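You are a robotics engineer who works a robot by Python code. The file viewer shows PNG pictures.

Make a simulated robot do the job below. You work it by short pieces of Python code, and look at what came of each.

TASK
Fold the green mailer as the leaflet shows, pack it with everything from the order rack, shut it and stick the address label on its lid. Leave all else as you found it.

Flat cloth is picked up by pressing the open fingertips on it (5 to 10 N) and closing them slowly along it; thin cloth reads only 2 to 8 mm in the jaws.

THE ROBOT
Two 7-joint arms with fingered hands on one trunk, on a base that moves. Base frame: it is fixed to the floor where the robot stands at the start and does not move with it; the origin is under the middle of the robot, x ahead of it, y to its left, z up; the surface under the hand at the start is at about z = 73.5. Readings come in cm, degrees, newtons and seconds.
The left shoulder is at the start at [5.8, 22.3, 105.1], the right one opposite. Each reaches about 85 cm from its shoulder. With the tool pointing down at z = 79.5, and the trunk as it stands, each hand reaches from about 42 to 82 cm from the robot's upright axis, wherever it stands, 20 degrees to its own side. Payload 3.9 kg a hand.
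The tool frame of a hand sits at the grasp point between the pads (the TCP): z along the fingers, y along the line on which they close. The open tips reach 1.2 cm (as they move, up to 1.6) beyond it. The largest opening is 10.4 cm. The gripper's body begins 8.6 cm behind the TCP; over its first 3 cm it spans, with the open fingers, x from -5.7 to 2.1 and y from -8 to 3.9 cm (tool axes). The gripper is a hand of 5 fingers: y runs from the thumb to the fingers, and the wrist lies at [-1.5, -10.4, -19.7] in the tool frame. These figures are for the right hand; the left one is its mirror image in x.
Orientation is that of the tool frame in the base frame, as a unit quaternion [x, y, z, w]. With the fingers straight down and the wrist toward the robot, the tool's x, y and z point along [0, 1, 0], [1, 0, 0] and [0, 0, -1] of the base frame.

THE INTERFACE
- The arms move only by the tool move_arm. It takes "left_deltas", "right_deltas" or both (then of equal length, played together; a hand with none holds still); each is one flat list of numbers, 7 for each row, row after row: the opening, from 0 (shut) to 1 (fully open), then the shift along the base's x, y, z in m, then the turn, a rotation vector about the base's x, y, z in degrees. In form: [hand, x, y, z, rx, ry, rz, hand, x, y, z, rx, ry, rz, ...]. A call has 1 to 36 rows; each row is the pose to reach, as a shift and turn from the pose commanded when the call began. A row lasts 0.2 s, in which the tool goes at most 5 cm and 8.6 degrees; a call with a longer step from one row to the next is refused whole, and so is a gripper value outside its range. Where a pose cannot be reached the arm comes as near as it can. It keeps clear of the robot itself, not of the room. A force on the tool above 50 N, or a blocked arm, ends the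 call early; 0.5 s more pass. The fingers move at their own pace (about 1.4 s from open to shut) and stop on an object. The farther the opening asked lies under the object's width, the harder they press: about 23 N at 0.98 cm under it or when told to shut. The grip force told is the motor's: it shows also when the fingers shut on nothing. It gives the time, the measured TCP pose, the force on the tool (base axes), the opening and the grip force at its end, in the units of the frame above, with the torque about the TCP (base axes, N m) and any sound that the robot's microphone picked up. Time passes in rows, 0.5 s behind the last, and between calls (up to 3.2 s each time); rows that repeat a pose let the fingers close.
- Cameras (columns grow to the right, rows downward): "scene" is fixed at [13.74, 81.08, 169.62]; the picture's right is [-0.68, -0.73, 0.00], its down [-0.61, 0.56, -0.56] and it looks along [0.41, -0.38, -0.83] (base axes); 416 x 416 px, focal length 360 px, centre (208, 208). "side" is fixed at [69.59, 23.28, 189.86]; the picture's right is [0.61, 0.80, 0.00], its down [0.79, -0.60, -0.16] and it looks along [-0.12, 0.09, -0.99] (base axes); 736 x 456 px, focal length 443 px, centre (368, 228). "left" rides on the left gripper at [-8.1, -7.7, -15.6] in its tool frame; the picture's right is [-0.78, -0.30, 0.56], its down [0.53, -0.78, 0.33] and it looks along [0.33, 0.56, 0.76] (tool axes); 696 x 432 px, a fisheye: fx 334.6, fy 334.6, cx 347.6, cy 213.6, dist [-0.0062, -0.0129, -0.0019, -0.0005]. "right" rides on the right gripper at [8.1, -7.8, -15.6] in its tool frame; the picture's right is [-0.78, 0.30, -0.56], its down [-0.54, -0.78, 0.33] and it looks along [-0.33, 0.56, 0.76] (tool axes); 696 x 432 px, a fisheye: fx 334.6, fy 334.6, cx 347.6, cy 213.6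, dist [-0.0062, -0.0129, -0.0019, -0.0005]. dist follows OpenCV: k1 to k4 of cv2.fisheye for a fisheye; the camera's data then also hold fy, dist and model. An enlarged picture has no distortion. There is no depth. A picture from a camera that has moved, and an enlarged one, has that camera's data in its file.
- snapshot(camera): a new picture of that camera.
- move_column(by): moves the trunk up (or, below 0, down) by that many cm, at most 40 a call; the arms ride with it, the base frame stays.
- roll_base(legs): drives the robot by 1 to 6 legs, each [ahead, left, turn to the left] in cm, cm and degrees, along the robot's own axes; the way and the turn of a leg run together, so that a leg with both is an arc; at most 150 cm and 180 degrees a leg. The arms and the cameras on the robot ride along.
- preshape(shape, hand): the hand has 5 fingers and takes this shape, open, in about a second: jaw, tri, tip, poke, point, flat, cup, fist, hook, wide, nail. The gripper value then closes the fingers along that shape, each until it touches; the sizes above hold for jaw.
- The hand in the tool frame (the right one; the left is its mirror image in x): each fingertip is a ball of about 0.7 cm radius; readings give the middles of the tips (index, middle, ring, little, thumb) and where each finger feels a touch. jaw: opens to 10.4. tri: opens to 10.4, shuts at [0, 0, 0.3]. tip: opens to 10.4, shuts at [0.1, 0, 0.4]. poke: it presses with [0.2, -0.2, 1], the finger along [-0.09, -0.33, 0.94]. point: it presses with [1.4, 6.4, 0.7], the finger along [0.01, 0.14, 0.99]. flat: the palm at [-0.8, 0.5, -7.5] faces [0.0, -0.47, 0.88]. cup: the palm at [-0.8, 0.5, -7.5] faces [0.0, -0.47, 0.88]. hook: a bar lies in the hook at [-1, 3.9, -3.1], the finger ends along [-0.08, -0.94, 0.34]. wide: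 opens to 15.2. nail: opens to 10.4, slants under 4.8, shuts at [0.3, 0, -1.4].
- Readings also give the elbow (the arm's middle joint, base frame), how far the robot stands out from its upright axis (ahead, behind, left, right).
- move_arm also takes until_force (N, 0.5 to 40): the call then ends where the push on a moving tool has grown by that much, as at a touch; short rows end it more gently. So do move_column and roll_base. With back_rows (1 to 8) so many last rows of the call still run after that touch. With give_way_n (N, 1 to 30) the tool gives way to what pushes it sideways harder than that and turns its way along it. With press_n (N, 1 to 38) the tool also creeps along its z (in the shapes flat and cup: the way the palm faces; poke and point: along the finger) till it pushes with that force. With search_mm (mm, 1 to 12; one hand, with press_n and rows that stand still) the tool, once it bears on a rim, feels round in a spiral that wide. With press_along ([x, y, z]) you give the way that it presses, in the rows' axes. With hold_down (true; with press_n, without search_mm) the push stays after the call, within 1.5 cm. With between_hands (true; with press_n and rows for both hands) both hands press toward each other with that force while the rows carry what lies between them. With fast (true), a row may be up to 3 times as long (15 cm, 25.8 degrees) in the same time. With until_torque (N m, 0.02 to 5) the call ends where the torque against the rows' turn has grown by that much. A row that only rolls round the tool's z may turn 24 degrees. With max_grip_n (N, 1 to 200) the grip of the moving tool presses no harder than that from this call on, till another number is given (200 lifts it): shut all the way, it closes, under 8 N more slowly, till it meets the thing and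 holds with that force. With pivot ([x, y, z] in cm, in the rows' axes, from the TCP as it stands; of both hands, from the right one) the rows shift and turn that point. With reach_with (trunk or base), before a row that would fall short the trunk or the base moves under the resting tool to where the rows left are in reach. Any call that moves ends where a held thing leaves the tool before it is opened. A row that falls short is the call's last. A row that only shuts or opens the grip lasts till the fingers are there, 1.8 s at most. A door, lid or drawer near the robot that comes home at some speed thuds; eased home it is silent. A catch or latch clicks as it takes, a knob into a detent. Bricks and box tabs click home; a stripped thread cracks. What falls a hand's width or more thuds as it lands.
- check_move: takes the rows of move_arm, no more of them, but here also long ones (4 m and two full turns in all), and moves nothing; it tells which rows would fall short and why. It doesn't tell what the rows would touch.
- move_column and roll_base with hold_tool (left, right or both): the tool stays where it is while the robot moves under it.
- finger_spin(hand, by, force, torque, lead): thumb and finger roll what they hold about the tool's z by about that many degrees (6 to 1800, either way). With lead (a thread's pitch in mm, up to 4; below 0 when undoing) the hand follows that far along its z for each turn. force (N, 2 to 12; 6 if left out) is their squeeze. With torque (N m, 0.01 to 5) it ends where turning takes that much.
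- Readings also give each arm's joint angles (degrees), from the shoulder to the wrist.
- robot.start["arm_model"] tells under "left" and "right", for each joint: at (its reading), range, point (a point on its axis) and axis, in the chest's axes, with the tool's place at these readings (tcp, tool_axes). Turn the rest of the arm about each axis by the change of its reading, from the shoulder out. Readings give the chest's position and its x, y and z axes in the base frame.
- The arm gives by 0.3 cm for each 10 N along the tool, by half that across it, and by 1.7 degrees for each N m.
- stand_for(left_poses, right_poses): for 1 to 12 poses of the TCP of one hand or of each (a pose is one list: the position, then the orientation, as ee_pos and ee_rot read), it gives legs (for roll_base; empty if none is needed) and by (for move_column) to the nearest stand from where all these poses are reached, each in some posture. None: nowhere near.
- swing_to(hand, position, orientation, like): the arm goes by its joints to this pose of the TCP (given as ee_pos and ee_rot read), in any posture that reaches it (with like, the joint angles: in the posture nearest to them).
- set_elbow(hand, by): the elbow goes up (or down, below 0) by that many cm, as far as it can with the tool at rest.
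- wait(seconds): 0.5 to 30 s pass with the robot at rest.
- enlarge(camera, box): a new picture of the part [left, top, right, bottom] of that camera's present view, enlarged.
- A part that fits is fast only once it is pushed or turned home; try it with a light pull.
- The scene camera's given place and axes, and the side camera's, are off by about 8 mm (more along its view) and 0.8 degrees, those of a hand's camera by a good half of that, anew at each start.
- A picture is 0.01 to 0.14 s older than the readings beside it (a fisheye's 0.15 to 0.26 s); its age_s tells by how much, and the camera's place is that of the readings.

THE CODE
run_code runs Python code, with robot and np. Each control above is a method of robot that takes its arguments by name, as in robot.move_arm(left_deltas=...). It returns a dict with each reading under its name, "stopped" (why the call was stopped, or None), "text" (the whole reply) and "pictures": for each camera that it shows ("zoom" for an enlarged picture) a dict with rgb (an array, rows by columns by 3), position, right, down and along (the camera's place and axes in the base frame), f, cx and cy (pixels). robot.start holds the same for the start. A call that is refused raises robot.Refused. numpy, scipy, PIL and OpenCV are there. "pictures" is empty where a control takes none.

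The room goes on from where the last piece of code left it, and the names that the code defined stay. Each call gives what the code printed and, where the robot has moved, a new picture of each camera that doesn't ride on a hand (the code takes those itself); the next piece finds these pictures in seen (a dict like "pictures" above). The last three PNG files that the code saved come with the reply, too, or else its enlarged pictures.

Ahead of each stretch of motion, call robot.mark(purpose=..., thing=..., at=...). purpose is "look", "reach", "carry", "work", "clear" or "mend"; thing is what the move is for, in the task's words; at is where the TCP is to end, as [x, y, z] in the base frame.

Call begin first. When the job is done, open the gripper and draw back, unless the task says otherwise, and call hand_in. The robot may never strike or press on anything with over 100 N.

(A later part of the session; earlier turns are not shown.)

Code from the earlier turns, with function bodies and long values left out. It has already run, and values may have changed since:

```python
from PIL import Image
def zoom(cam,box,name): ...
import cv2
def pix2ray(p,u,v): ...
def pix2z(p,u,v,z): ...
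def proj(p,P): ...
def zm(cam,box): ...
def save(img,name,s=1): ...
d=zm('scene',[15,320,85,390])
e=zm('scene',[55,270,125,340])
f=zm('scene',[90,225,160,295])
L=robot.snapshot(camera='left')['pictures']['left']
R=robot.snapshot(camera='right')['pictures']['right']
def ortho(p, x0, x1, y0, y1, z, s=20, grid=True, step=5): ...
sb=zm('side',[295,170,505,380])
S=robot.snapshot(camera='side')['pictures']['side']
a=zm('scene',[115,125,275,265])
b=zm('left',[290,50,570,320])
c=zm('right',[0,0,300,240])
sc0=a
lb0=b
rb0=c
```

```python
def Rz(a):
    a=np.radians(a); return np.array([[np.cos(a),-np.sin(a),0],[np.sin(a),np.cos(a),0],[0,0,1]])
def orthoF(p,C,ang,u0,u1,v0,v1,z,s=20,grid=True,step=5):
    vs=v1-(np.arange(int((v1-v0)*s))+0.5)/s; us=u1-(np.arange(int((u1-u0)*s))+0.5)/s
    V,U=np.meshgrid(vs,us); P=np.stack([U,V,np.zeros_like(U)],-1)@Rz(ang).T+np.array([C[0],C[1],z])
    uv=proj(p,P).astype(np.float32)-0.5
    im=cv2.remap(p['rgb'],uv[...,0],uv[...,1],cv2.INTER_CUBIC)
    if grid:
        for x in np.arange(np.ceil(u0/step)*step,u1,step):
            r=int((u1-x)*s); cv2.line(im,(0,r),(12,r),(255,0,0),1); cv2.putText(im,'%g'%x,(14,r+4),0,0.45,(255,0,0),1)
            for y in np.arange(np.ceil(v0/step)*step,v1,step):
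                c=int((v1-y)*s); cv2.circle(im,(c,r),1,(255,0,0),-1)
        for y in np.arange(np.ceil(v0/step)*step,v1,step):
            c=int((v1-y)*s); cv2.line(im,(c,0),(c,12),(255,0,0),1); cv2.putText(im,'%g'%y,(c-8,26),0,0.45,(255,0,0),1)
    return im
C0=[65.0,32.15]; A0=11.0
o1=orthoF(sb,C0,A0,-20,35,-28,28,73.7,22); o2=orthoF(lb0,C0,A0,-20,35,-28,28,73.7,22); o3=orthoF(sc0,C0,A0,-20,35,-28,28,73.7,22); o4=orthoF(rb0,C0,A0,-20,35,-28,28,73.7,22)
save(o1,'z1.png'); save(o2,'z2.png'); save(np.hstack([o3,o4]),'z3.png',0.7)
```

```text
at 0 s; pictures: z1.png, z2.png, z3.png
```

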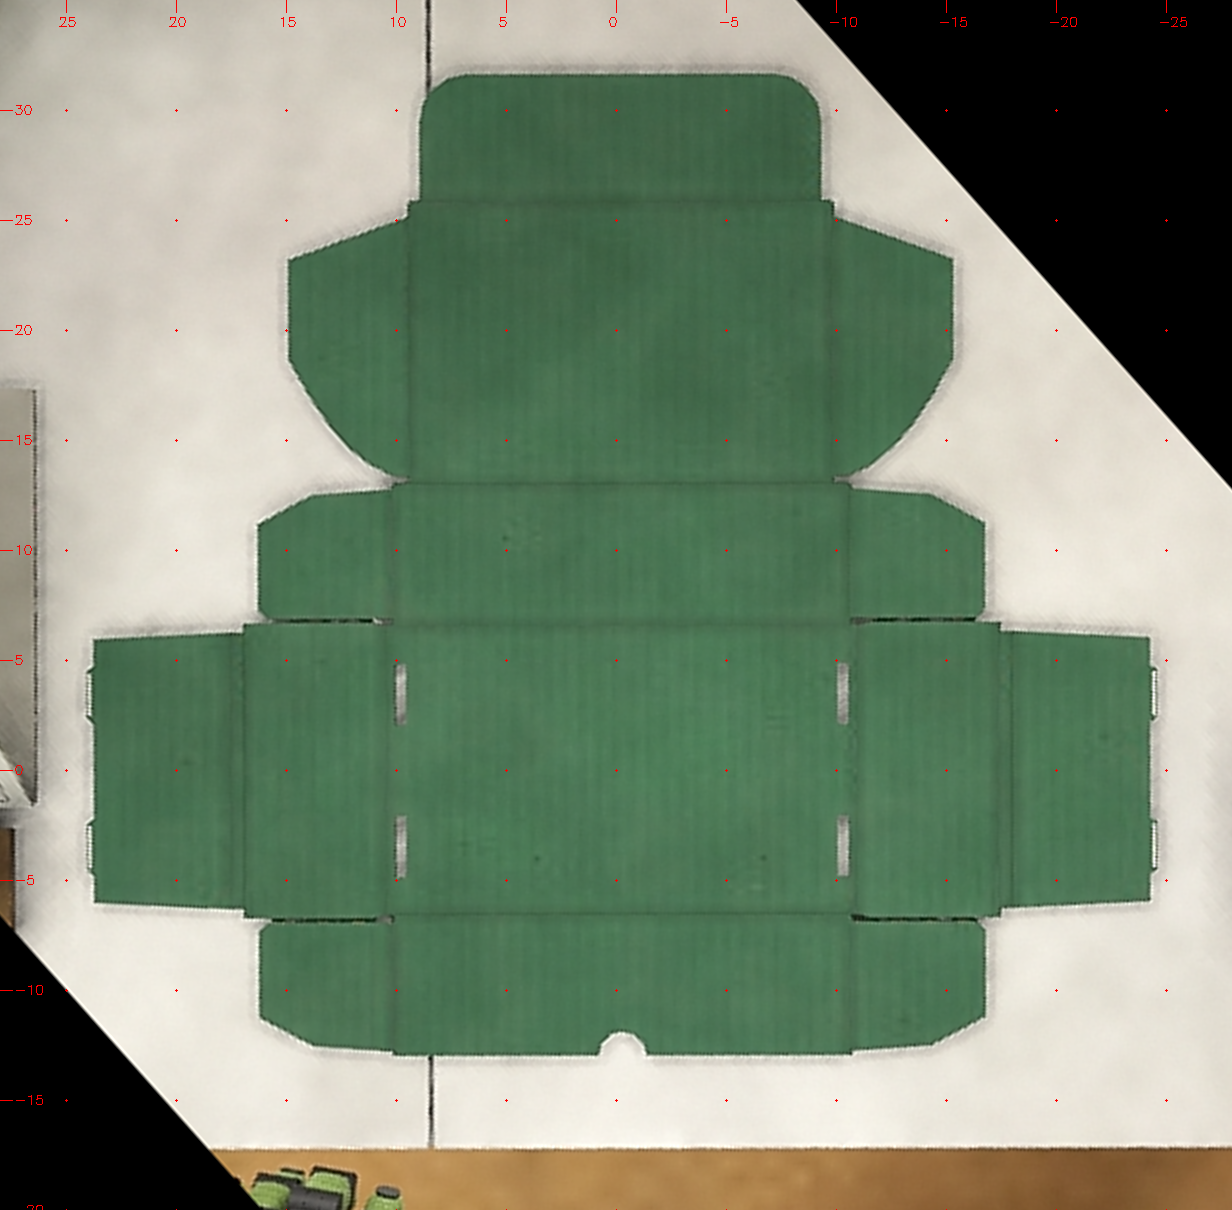

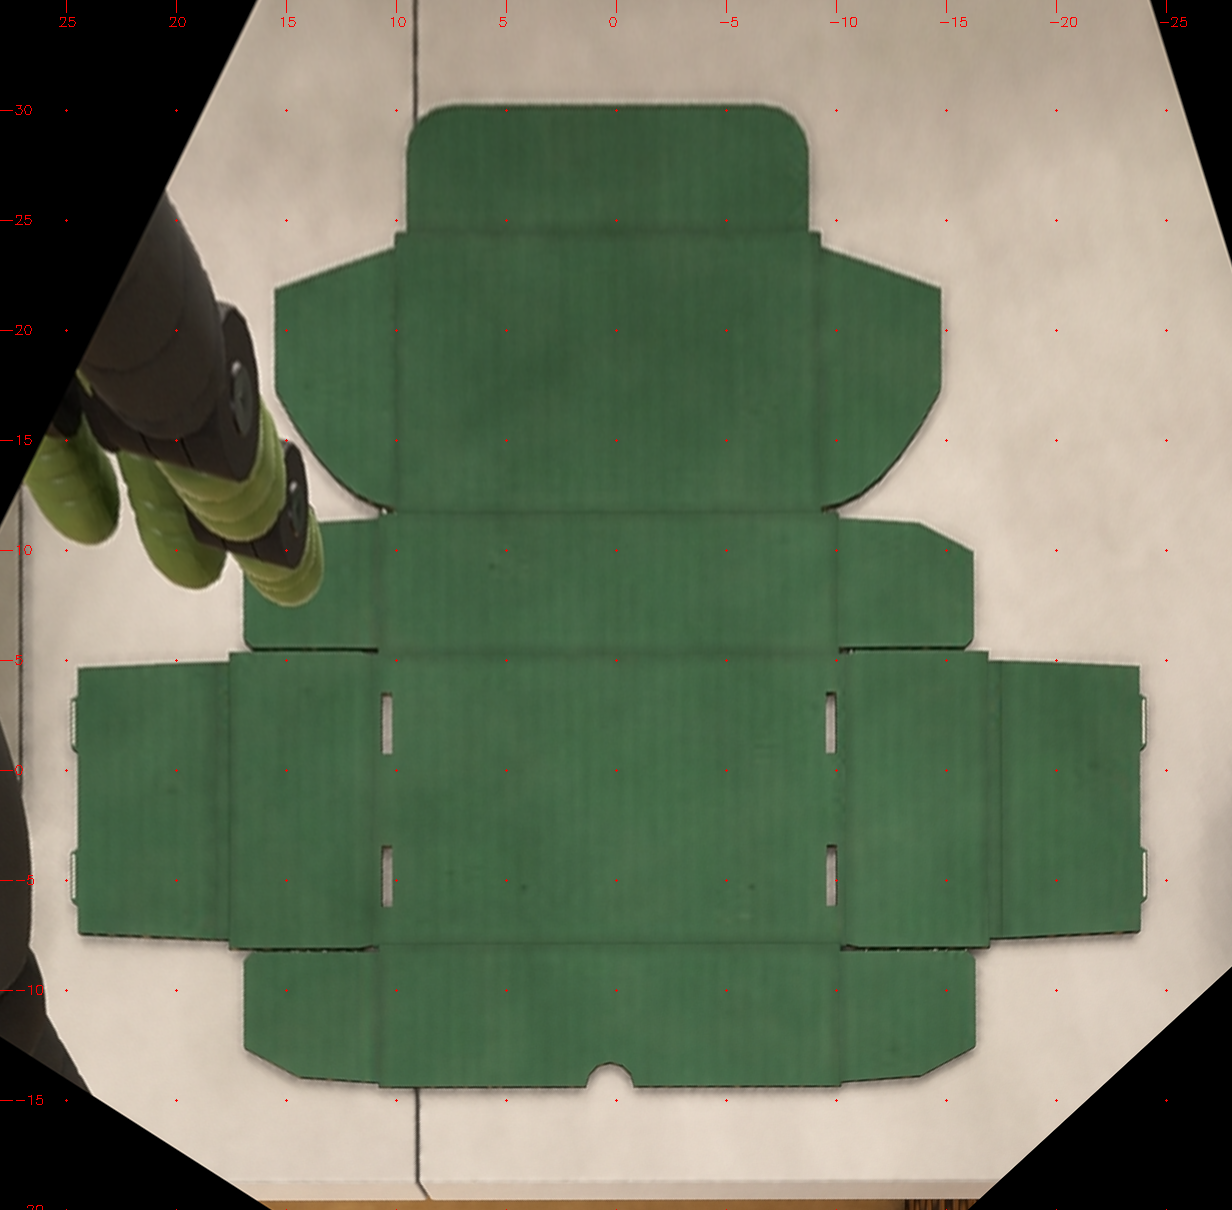

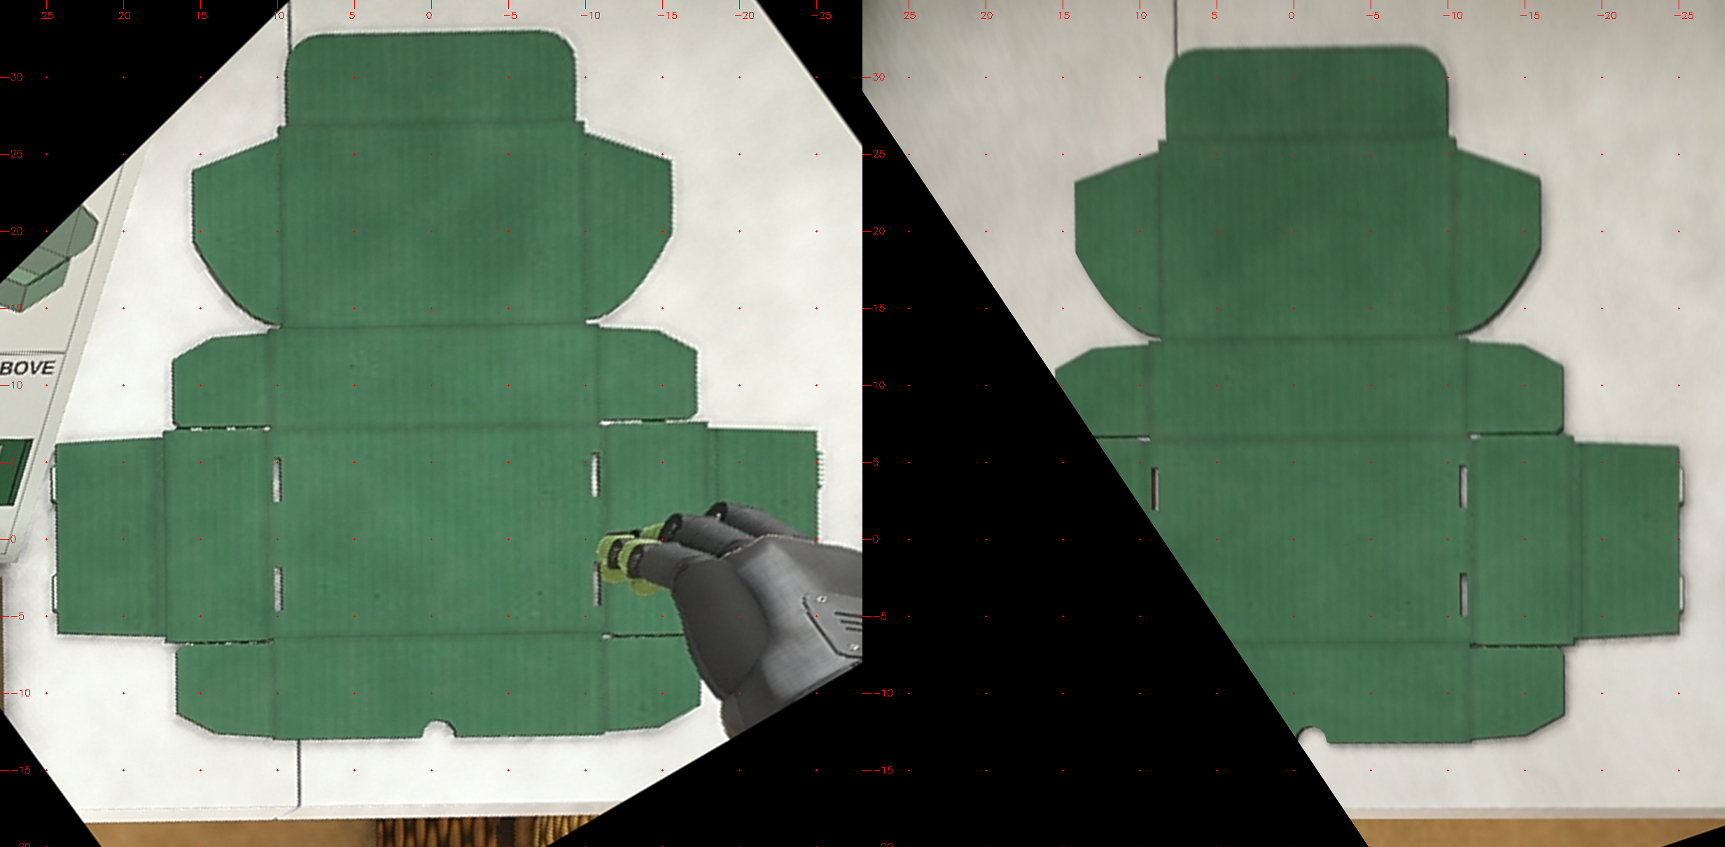

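```python
import pprint
pprint.pprint(robot.start['arm_model'])
r=robot.snapshot(camera='side'); print(r.keys()); print(r['text'])
a=zm('side',[320,130,396,206]); b=zm('side',[135,320,211,396])
save(np.hstack([a['rgb'],b['rgb']]),'z1.png',1.2)
fl_side=a; fr_side=b
c=zm('scene',[220,125,290,195]); d=zm('scene',[315,25,385,95])
fl_scene=c; fr_scene=d
save(np.hstack([c['rgb'],d['rgb']]),'z2.png',2)
e=zm('right',[230,60,420,250]); save(e['rgb'],'z3.png',1.5)
```

```text
{'left': {'at': [69.89, 65.4, -14.17, 120.15, 75.13, -110.29, 35.55],
          'axis': [[0.0002, -1.0, -0.0009],
                   [0.3422, -0.0008, 0.9396],
                   [-0.391, -0.9094, 0.1416],
                   [0.7447, -0.403, -0.532],
                   [-0.2713, 0.5455, -0.793],
                   [-0.3982, -0.8137, -0.4235],
                   [-0.7278, -0.0008, 0.6858]],
          'point': [[3.81, 15.26, 0.05],
                    [3.81, 22.21, 0.06],
                    [7.65, 31.15, -1.33],
                    [17.7, 51.8, -2.91],
                    [21.54, 47.99, 5.36],
                    [27.12, 36.77, 21.66],
                    [31.12, 36.78, 17.89]],
          'range': [[-66.0, 170.0],
                    [-23.0, 147.0],
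                    [-147.0, 147.0],
                    [2.0, 144.0],
                    [-164.0, 164.0],
                    [-115.0, 115.0],
                    [-172.0, 172.0]],
          'slides': [False, False, False, False, False, False, False],
          'tcp': [40.74, 35.29, 3.98],
          'tool_axes': [[-0.0007, 1.0, 0.0004],
                        [0.9857, 0.0007, 0.1685],
                        [0.1685, 0.0005, -0.9857]]},
 'right': {'at': [93.72, 36.7, -56.43, 109.3, -120.57, 104.05, -121.4],
           'axis': [[0.0002, -1.0, -0.0009],
                    [0.0667, 0.0009, -0.9978],
                    [0.8001, -0.5975, 0.0529],
                    [-0.3852, -0.4442, 0.8089],
                    [0.1695, 0.8276, 0.5351],
                    [-0.5852, 0.5214, -0.621],
                    [0.7281, 0.0008, -0.6855]],
           'point': [[3.81, -15.45, 0.03],
                     [3.81, -22.4, 0.02],
                     [11.68, -28.27, 0.54],
                     [30.95, -40.64, 2.92],
                     [34.4, -33.32, 8.59],
                     [37.89, -16.3, 19.59],
                     [41.89, -16.3, 15.82]],
           'range': [[-66.0, 170.0],
                     [-23.0, 147.0],
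                     [-147.0, 147.0],
                     [2.0, 144.0],
                     [-164.0, 164.0],
                     [-115.0, 115.0],
                     [-172.0, 172.0]],
           'slides': [False, False, False, False, False, False, False],
           'tcp': [51.51, -14.78, 1.92],
           'tool_axes': [[-0.0002, 1.0, 0.0009],
                         [0.9856, 0.0, 0.169],
                         [0.169, 0.0009, -0.9856]]}}
dict_keys(['stopped', 'text', 'taken', 'pictures'])
taken
at 0 s; pictures: z1.png, z2.png, z3.png
```

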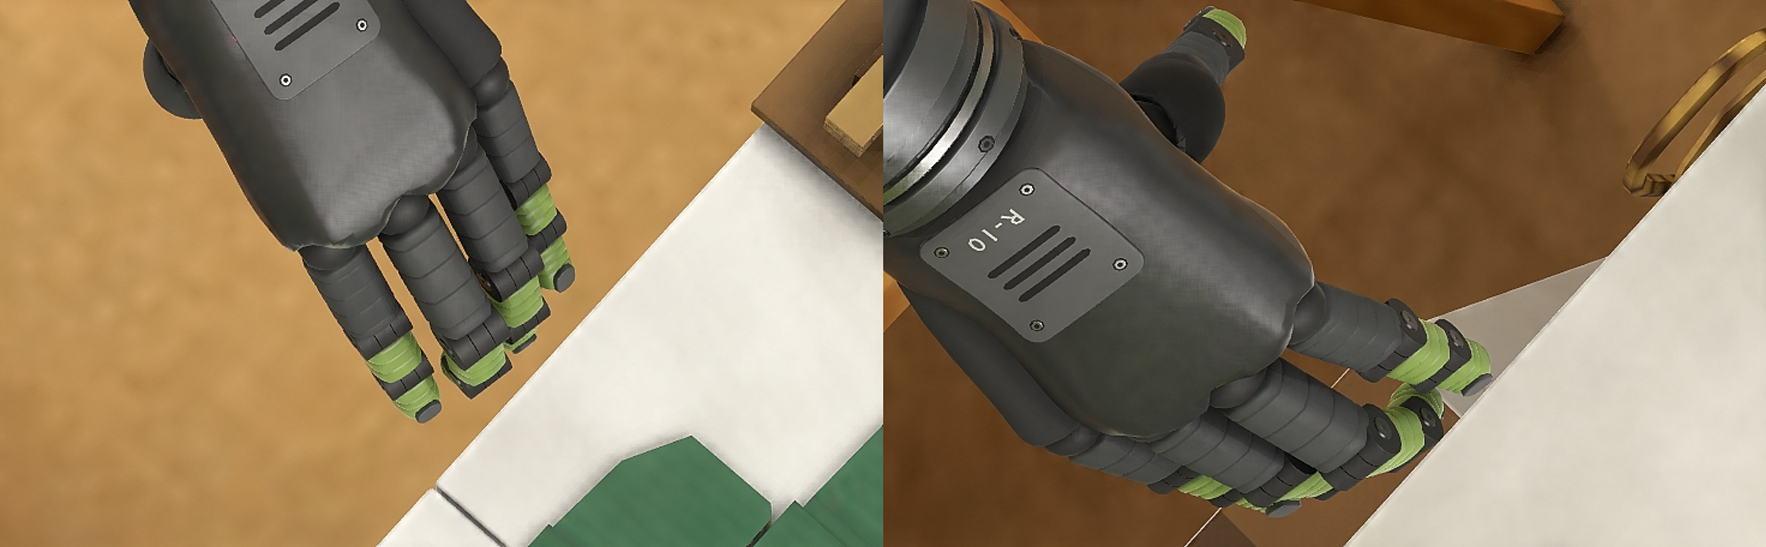

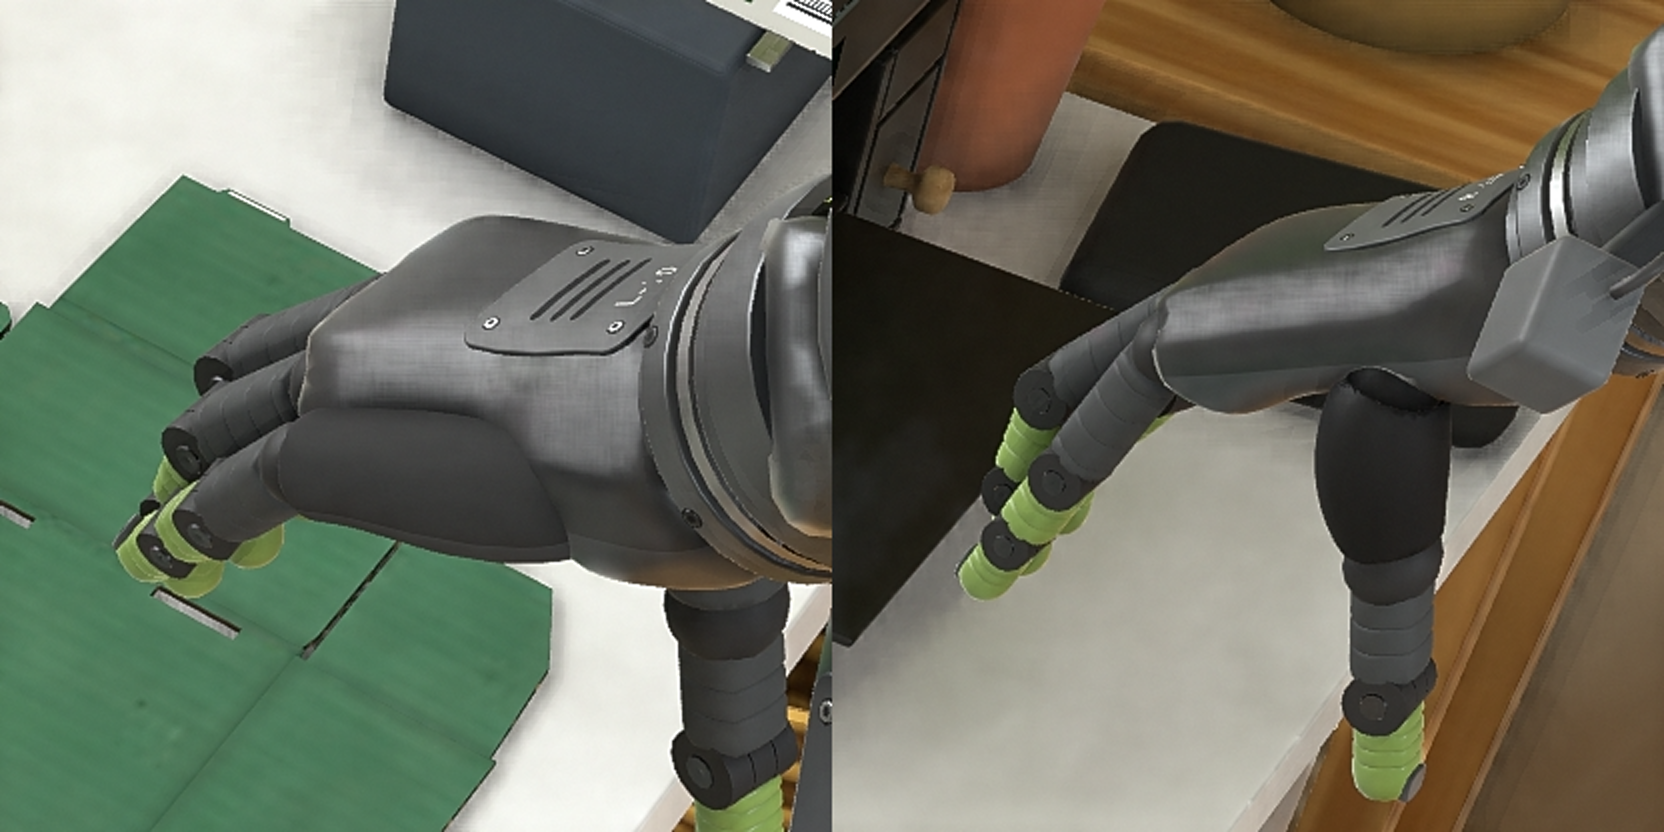

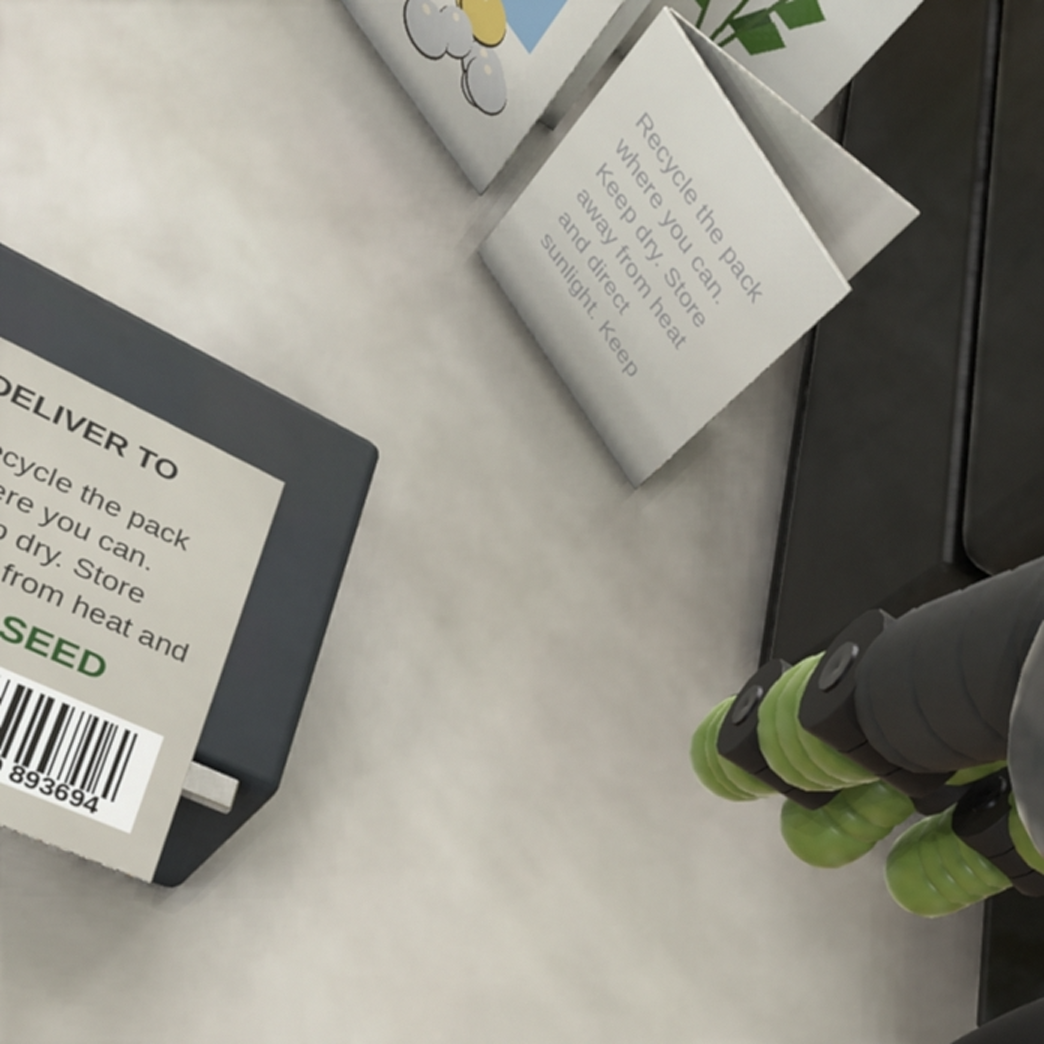

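```python
from scipy.spatial.transform import Rotation as Rot
from scipy.optimize import least_squares
def green(im):
    f=im.astype(np.float32); g=(f[...,1]-0.5*(f[...,0]+f[...,2]))/(f.sum(-1)/3+20)
    return np.clip(g/0.25,0,1).astype(np.float32)
views={'side':sb,'left':lb0,'scene':sc0,'right':rb0}
O={k:orthoF(p,C0,A0,-20,35,-28,28,73.7,22,grid=False) for k,p in views.items()}
def lum(im):
    f=im.astype(np.float32)[...,0]; return cv2.GaussianBlur(np.clip((f-75)/(175-75),0,1),(0,0),2)
T=lum(O['side'])
Hs={'side':np.eye(3)}
init={'left':(-13,31),'scene':(0,-12),'right':(18,0)}
for k in ['left','scene','right']:
    m=(O[k].sum(-1)>0).astype(np.uint8); m=cv2.erode(m,np.ones((21,21),np.uint8)); m[1120:]=0; m[:,:45]=0
    if k=='left': m[180:620,:340]=0; m[900:,:110]=0
    if k=='scene': m[690:,830:]=0; m[:800,:60]=0;m[:500,:200]=0
    W=np.eye(3,dtype=np.float32); W[0,2],W[1,2]=init[k]
    for sg in (8,2):
        cc,W=cv2.findTransformECC(cv2.GaussianBlur(T,(0,0),sg),cv2.GaussianBlur(lum(O[k]),(0,0),sg),W,cv2.MOTION_HOMOGRAPHY,(3,100,1e-6),m,5)
    Hs[k]=W; print(k,cc,W.round(4))
def o2w(c,r):
    return Rz(A0)@np.array([35-(r+.5)/22,28-(c+.5)/22,0])+np.array([C0[0],C0[1],73.7])
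feat=[(289,260),(953,259),(1150,638),(1150,900),(852,1053),(394,1055),(95,902),(94,640),(620,74),(620,770)]
obs=[]
for k,p in views.items():
    for i,(c,r) in enumerate(feat):
        if k=='right' and i in (5,6,7): continue
        q=Hs[k]@np.array([c,r,1.]); q=q[:2]/q[2]
        obs.append((k,p,i,proj(p,o2w(*q))))
def tips(st,h):
    Rm=Rot.from_quat(st[h+'_ee_rot']).as_matrix(); return np.array(st[h+'_ee_pos'])+np.array(st[h+'_fingertips'])@Rm.T
st=robot.start
def mark_pts(p,P,s=1,r=0.7):
    im=cv2.resize(p['rgb'],None,fx=s,fy=s,interpolation=cv2.INTER_CUBIC)
    for q in np.atleast_2d(P):
        uv=proj(p,q)*s; rr=r*p['f']/((q-p['position'])@p['along'])*s
        if np.all(np.abs(uv)<1e4): cv2.circle(im,(int(uv[0]*8),int(uv[1]*8)),int(abs(rr)*8),(255,0,0),1,cv2.LINE_AA,3)
    return im
zl=zm('left',[230,150,440,420]); zr=zm('right',[260,150,470,420])
fl_scene2=zm('scene',[220,135,290,205])
save(np.hstack([mark_pts(fl_side,tips(st,'left')),mark_pts(fr_side,tips(st,'right'))]),'z1.png')
save(np.hstack([mark_pts(fl_scene2,tips(st,'left'),2),mark_pts(fr_scene,tips(st,'right'),2)]),'z2.png')
print(zl['rgb'].shape)
save(np.hstack([mark_pts(zl,tips(st,'left')),mark_pts(zr,tips(st,'right'))]),'z3.png')
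```

```text
left 0.7960493507023187 [[ 1.00320e+00 -6.50000e-03 -1.42972e+01]
 [ 1.00000e-03  9.95300e-01  2.84100e+01]
 [ 0.00000e+00 -0.00000e+00  1.00000e+00]]
scene 0.8350320913653881 [[ 1.02630e+00  9.70000e-03 -2.62283e+01]
 [-1.97000e-02  1.02320e+00 -1.83209e+01]
 [-0.00000e+00 -0.00000e+00  1.00000e+00]]
right 0.8148429355878595 [[ 9.97700e-01  5.20000e-03  1.35759e+01]
 [-1.03000e-02  1.01870e+00 -2.73070e+00]
 [-0.00000e+00  0.00000e+00  1.00000e+00]]
(696, 696, 3)
at 0 s; pictures: z1.png, z2.png, z3.png
```

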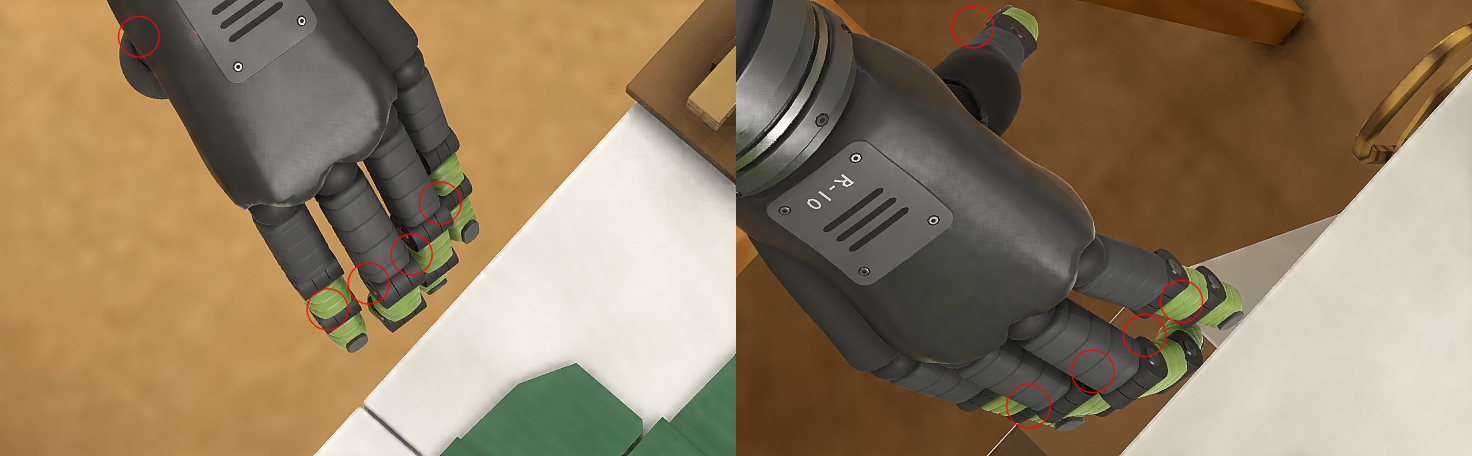

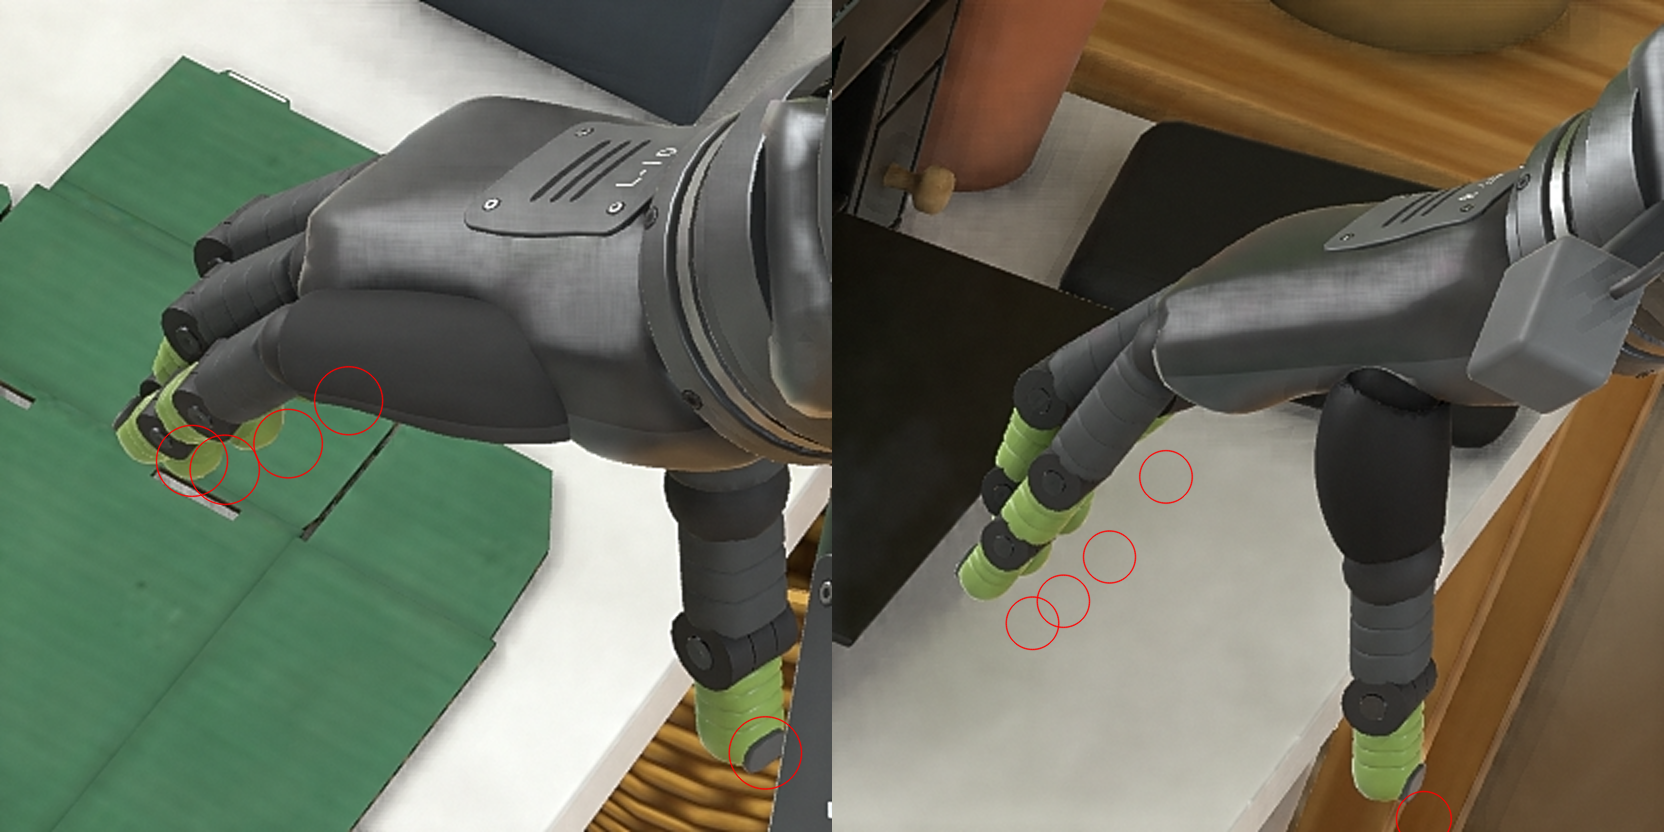

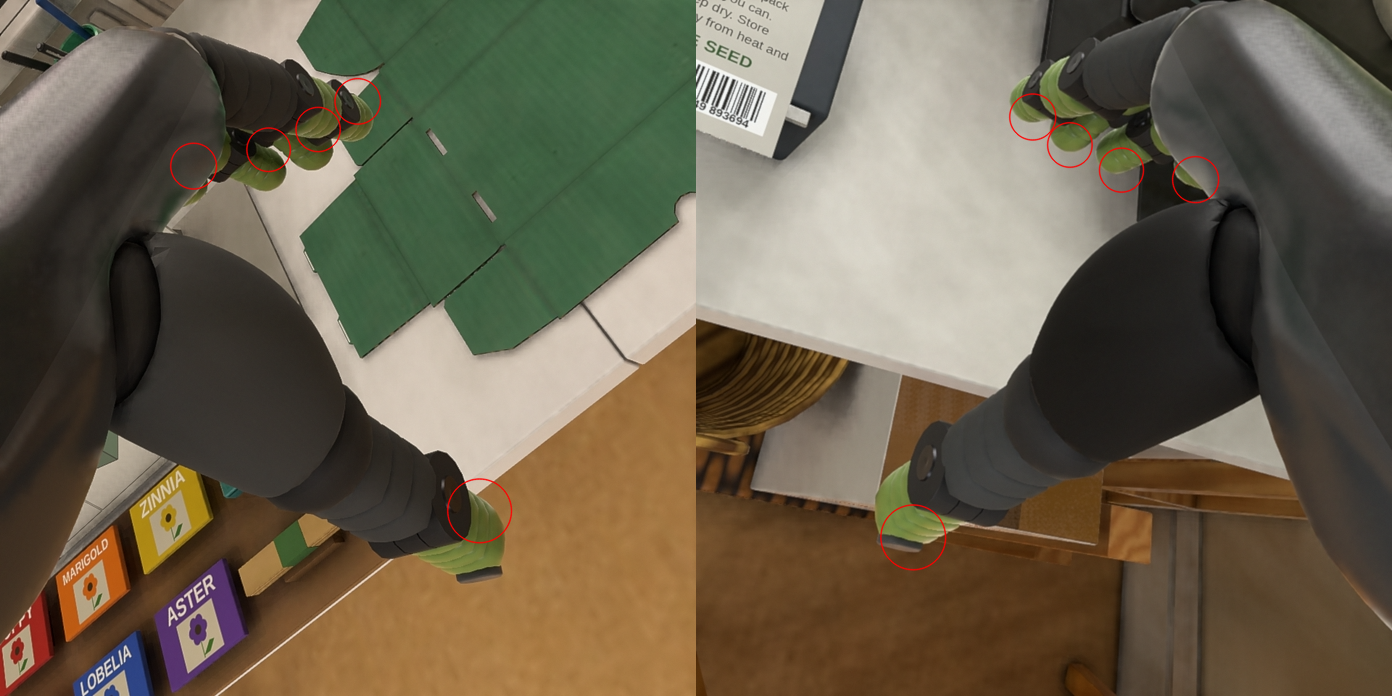

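```python
TL=tips(st,'left'); TR=tips(st,'right')
tipobs=[('side',fl_side,TL[0],(346,331)),('side',fl_side,TL[3],(462,222)),('side',fr_side,TR[0],(487,309)),('side',fr_side,TR[4],(281,26)),
('scene',fl_scene2,TL[4],(365,367.5)),('scene',fl_scene2,TL[0],(73.5,216)),('scene',fl_scene2,TL[1],(95,223.5)),('scene',fl_scene2,TL[2],(126,209)),
('scene',fr_scene,TR[0],(76.5,287.5)),('scene',fr_scene,TR[4],(274,386.5)),
('left',zl,TL[0],(350,120)),('left',zl,TL[1],(310,148)),('left',zl,TL[2],(264,169)),('left',zl,TL[4],(474,545)),
('right',zr,TR[0],(337,100)),('right',zr,TR[1],(375,130)),('right',zr,TR[2],(424,153)),('right',zr,TR[4],(211,513))]
CN=['side','scene','left','right']
def corr(p,c):
    M=np.stack([p['right'],p['down'],p['along']],1); q=dict(p)
    q['position']=p['position']+M@c[:3]; M2=M@Rot.from_rotvec(np.radians(c[3:])).as_matrix()
    q['right'],q['down'],q['along']=M2.T; return q
def resid(x):
    cs={k:x[6*i:6*i+6] for i,k in enumerate(CN)}; z=x[24]; F=x[25:].reshape(-1,2); r=[]
    for k,p,i,uv in obs:
        q=corr(p,cs[k]); P=np.array([*F[i],z]); d=(P-q['position'])@q['along']
        r+=list((proj(q,P)-uv)*d/q['f']/0.06)
    for k,p,P,uv in tipobs:
        q=corr(p,cs[k]); d=(P-q['position'])@q['along']
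        r+=list((proj(q,P)-np.array(uv))*d/q['f']/0.12)
    for k in CN:
        s=(0.8,0.8) if k in('side','scene') else (0.45,0.45)
        r+=list(cs[k][:3]/np.array([s[0],s[0],s[0]*1.8]))+list(cs[k][3:]/s[1])
    r.append((z-73.7)/0.5)
    return np.array(r)
x0=np.concatenate([np.zeros(24),[73.7],np.array([o2w(*f)[:2] for f in feat]).ravel()])
sol=least_squares(resid,x0); x=sol.x
CAL={k:x[6*i:6*i+6] for i,k in enumerate(CN)}
print({k:v.round(2) for k,v in CAL.items()},x[24],np.abs(sol.fun).max(),np.sqrt((sol.fun**2).mean()))
F=x[25:].reshape(-1,2)
d=(F[3]+F[2]+F[1])-(F[6]+F[7]+F[0]); A1=np.degrees(np.arctan2(d[1],d[0]))+90
C1=(F[2]+F[3]+F[6]+F[7])/4
print(A1,C1); print(((F-C1)@Rz(A1)[:2,:2]).round(2))
cov=np.linalg.inv(sol.jac.T@sol.jac); print(np.sqrt(np.diag(cov))[24:29])
def Z(cam,box): return corr(zm(cam,box),CAL[cam])
def SN(cam): return corr(robot.snapshot(camera=cam)['pictures'][cam],CAL[cam])
save(orthoF(corr(sb,CAL['side']),C1,A1,-20,35,-28,28,x[24],22),'z1.png')
```

```text
{'side': array([ 1.29, -0.07, -0.88,  0.29, -1.32,  0.13]), 'scene': array([ 1.4 , -0.39,  2.6 , -0.18,  0.18,  0.64]), 'left': array([ 0.09, -0.54, -0.14,  0.47,  0.43, -0.26]), 'right': array([ 0.18,  0.27, -0.58, -0.25, -0.68, -0.2 ])} 74.42452957525492 21.04841916566365 2.655116788377814
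11.235493274121268 [63.75486805 30.9712655 ]
[[ 2.314e+01  1.506e+01]
 [ 2.319e+01 -1.510e+01]
 [ 5.970e+00 -2.403e+01]
 [-5.990e+00 -2.400e+01]
 [-1.294e+01 -1.033e+01]
 [-1.295e+01  1.055e+01]
 [-5.930e+00  2.404e+01]
 [ 5.960e+00  2.398e+01]
 [ 3.156e+01 -1.000e-02]
 [-0.000e+00  1.800e-01]]
[0.13779626 0.16577205 0.13047499 0.16297238 0.08362806]
at 0 s; pictures: z1.png
```

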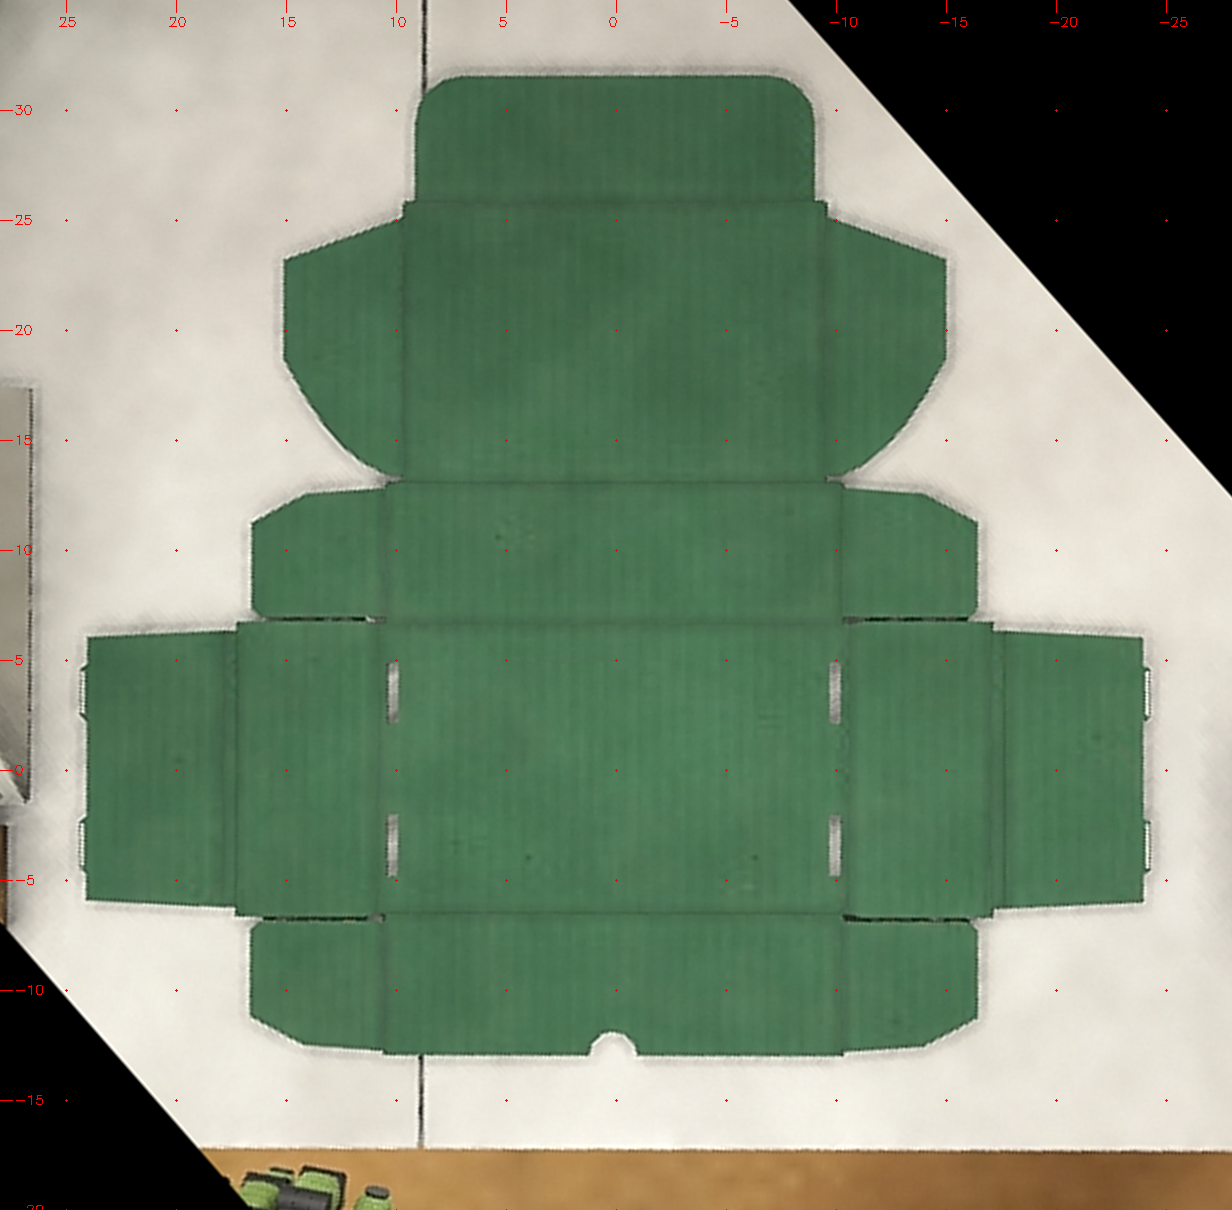

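```python
sol=least_squares(resid,x0,loss='soft_l1'); x=sol.x; rr=resid(x)
n=0
for k,p,i,uv in obs: 
    if np.abs(rr[n:n+2]).max()>1.5: print(k,i,rr[n:n+2].round(1))
    n+=2
for k,p,P,uv in tipobs: print(k,P.round(1),rr[n:n+2].round(1)); n+=2
print(rr[n:].round(1),x[24])
```

```text
side [ 48.8  34.8 102.2] [ 0.9 -0.8]
side [ 48.7  39.7 104.4] [-0.8  0.6]
side [ 58.9 -14.1  98.5] [ 1.2 -3.2]
side [ 47.2 -14.7  98.6] [1.9 1. ]
scene [ 37.2  35.4 102.3] [-1.1  0.2]
scene [ 48.8  34.8 102.2] [25.5 -8.3]
scene [ 48.9  36.5 102.1] [ 7.9 -3.4]
scene [ 49.1  38.2 102.5] [-13.1   6. ]
scene [ 58.9 -14.1  98.5] [ 0.2 -0. ]
scene [ 47.2 -14.7  98.6] [ 0.6 -0.8]
left [ 48.8  34.8 102.2] [0.2 0.9]
left [ 48.9  36.5 102.1] [0.4 0.8]
left [ 49.1  38.2 102.5] [-0.5  0.5]
left [ 37.2  35.4 102.3] [-0.8 -1. ]
right [ 58.9 -14.1  98.5] [0.3 0.9]
right [ 59.  -15.8  98.3] [-0.   0.4]
right [ 59.  -17.5  98.8] [0.5 0.9]
right [ 47.2 -14.7  98.6] [ 1.4 -0.7]
[ 0.  -0.2 -1.3  0.2 -0.6  0.1  0.8 -0.7  0.8 -0.5  0.3  0.9  0.4 -1.2
 -0.1  0.8  0.3 -0.3  0.4  0.7 -0.4 -0.5 -1.4 -0.2  0.1] 73.7702265927855
at 0 s; pictures: none, as the robot has not moved
```

```python
tipobs=[t for i,t in enumerate(tipobs) if i not in (5,6,7)]
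sol=least_squares(resid,x0,loss='soft_l1'); x=sol.x
CAL={k:x[6*i:6*i+6] for i,k in enumerate(CN)}
print({k:v.round(2) for k,v in CAL.items()},x[24],np.abs(sol.fun).max(),np.sqrt((sol.fun**2).mean()))
F=x[25:].reshape(-1,2)
d=(F[3]+F[2]+F[1])-(F[6]+F[7]+F[0]); A1=np.degrees(np.arctan2(d[1],d[0]))+90
C1=(F[2]+F[3]+F[6]+F[7])/4
np.set_printoptions(suppress=True,linewidth=160)
print(A1,C1); print(((F-C1)@Rz(A1)[:2,:2]).round(2))
rk=Z('side',[395,40,540,185]); rk2=Z('scene',[50,250,216,416])
save(np.vstack([orthoF(rk,C1,A1,-20,0,24,70,76.0,26),orthoF(rk2,C1,A1,-20,0,24,70,76.0,26)]),'z1.png')
r3=Z('scene',[120,250,205,335]); save(r3['rgb'],'z2.png',2)
r4=Z('left',[170,330,370,432]); save(r4['rgb'],'z3.png',1.5)
```

```text
{'side': array([-0.15, -0.15, -1.99,  0.19, -0.32,  0.11]), 'scene': array([ 0.42, -0.47,  0.93, -0.45,  0.3 ,  0.72]), 'left': array([ 0.16, -0.55, -0.05,  0.33,  0.07, -0.09]), 'right': array([ 0.18,  0.34, -0.3 , -0.23, -0.62, -0.06])} 73.60958218698075 3.5429613712276327 0.5926358459501518
11.053053013836148 [64.27559653 31.45509476]
[[ 23.59  15.37]
 [ 23.61 -15.34]
 [  6.07 -24.44]
 [ -6.08 -24.43]
 [-13.15 -10.59]
 [-13.19  10.64]
 [ -6.06  24.44]
 [  6.07  24.43]
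 [ 32.16   0.03]
 [ -0.01   0.14]]
at 0 s; pictures: z1.png, z2.png, z3.png
```

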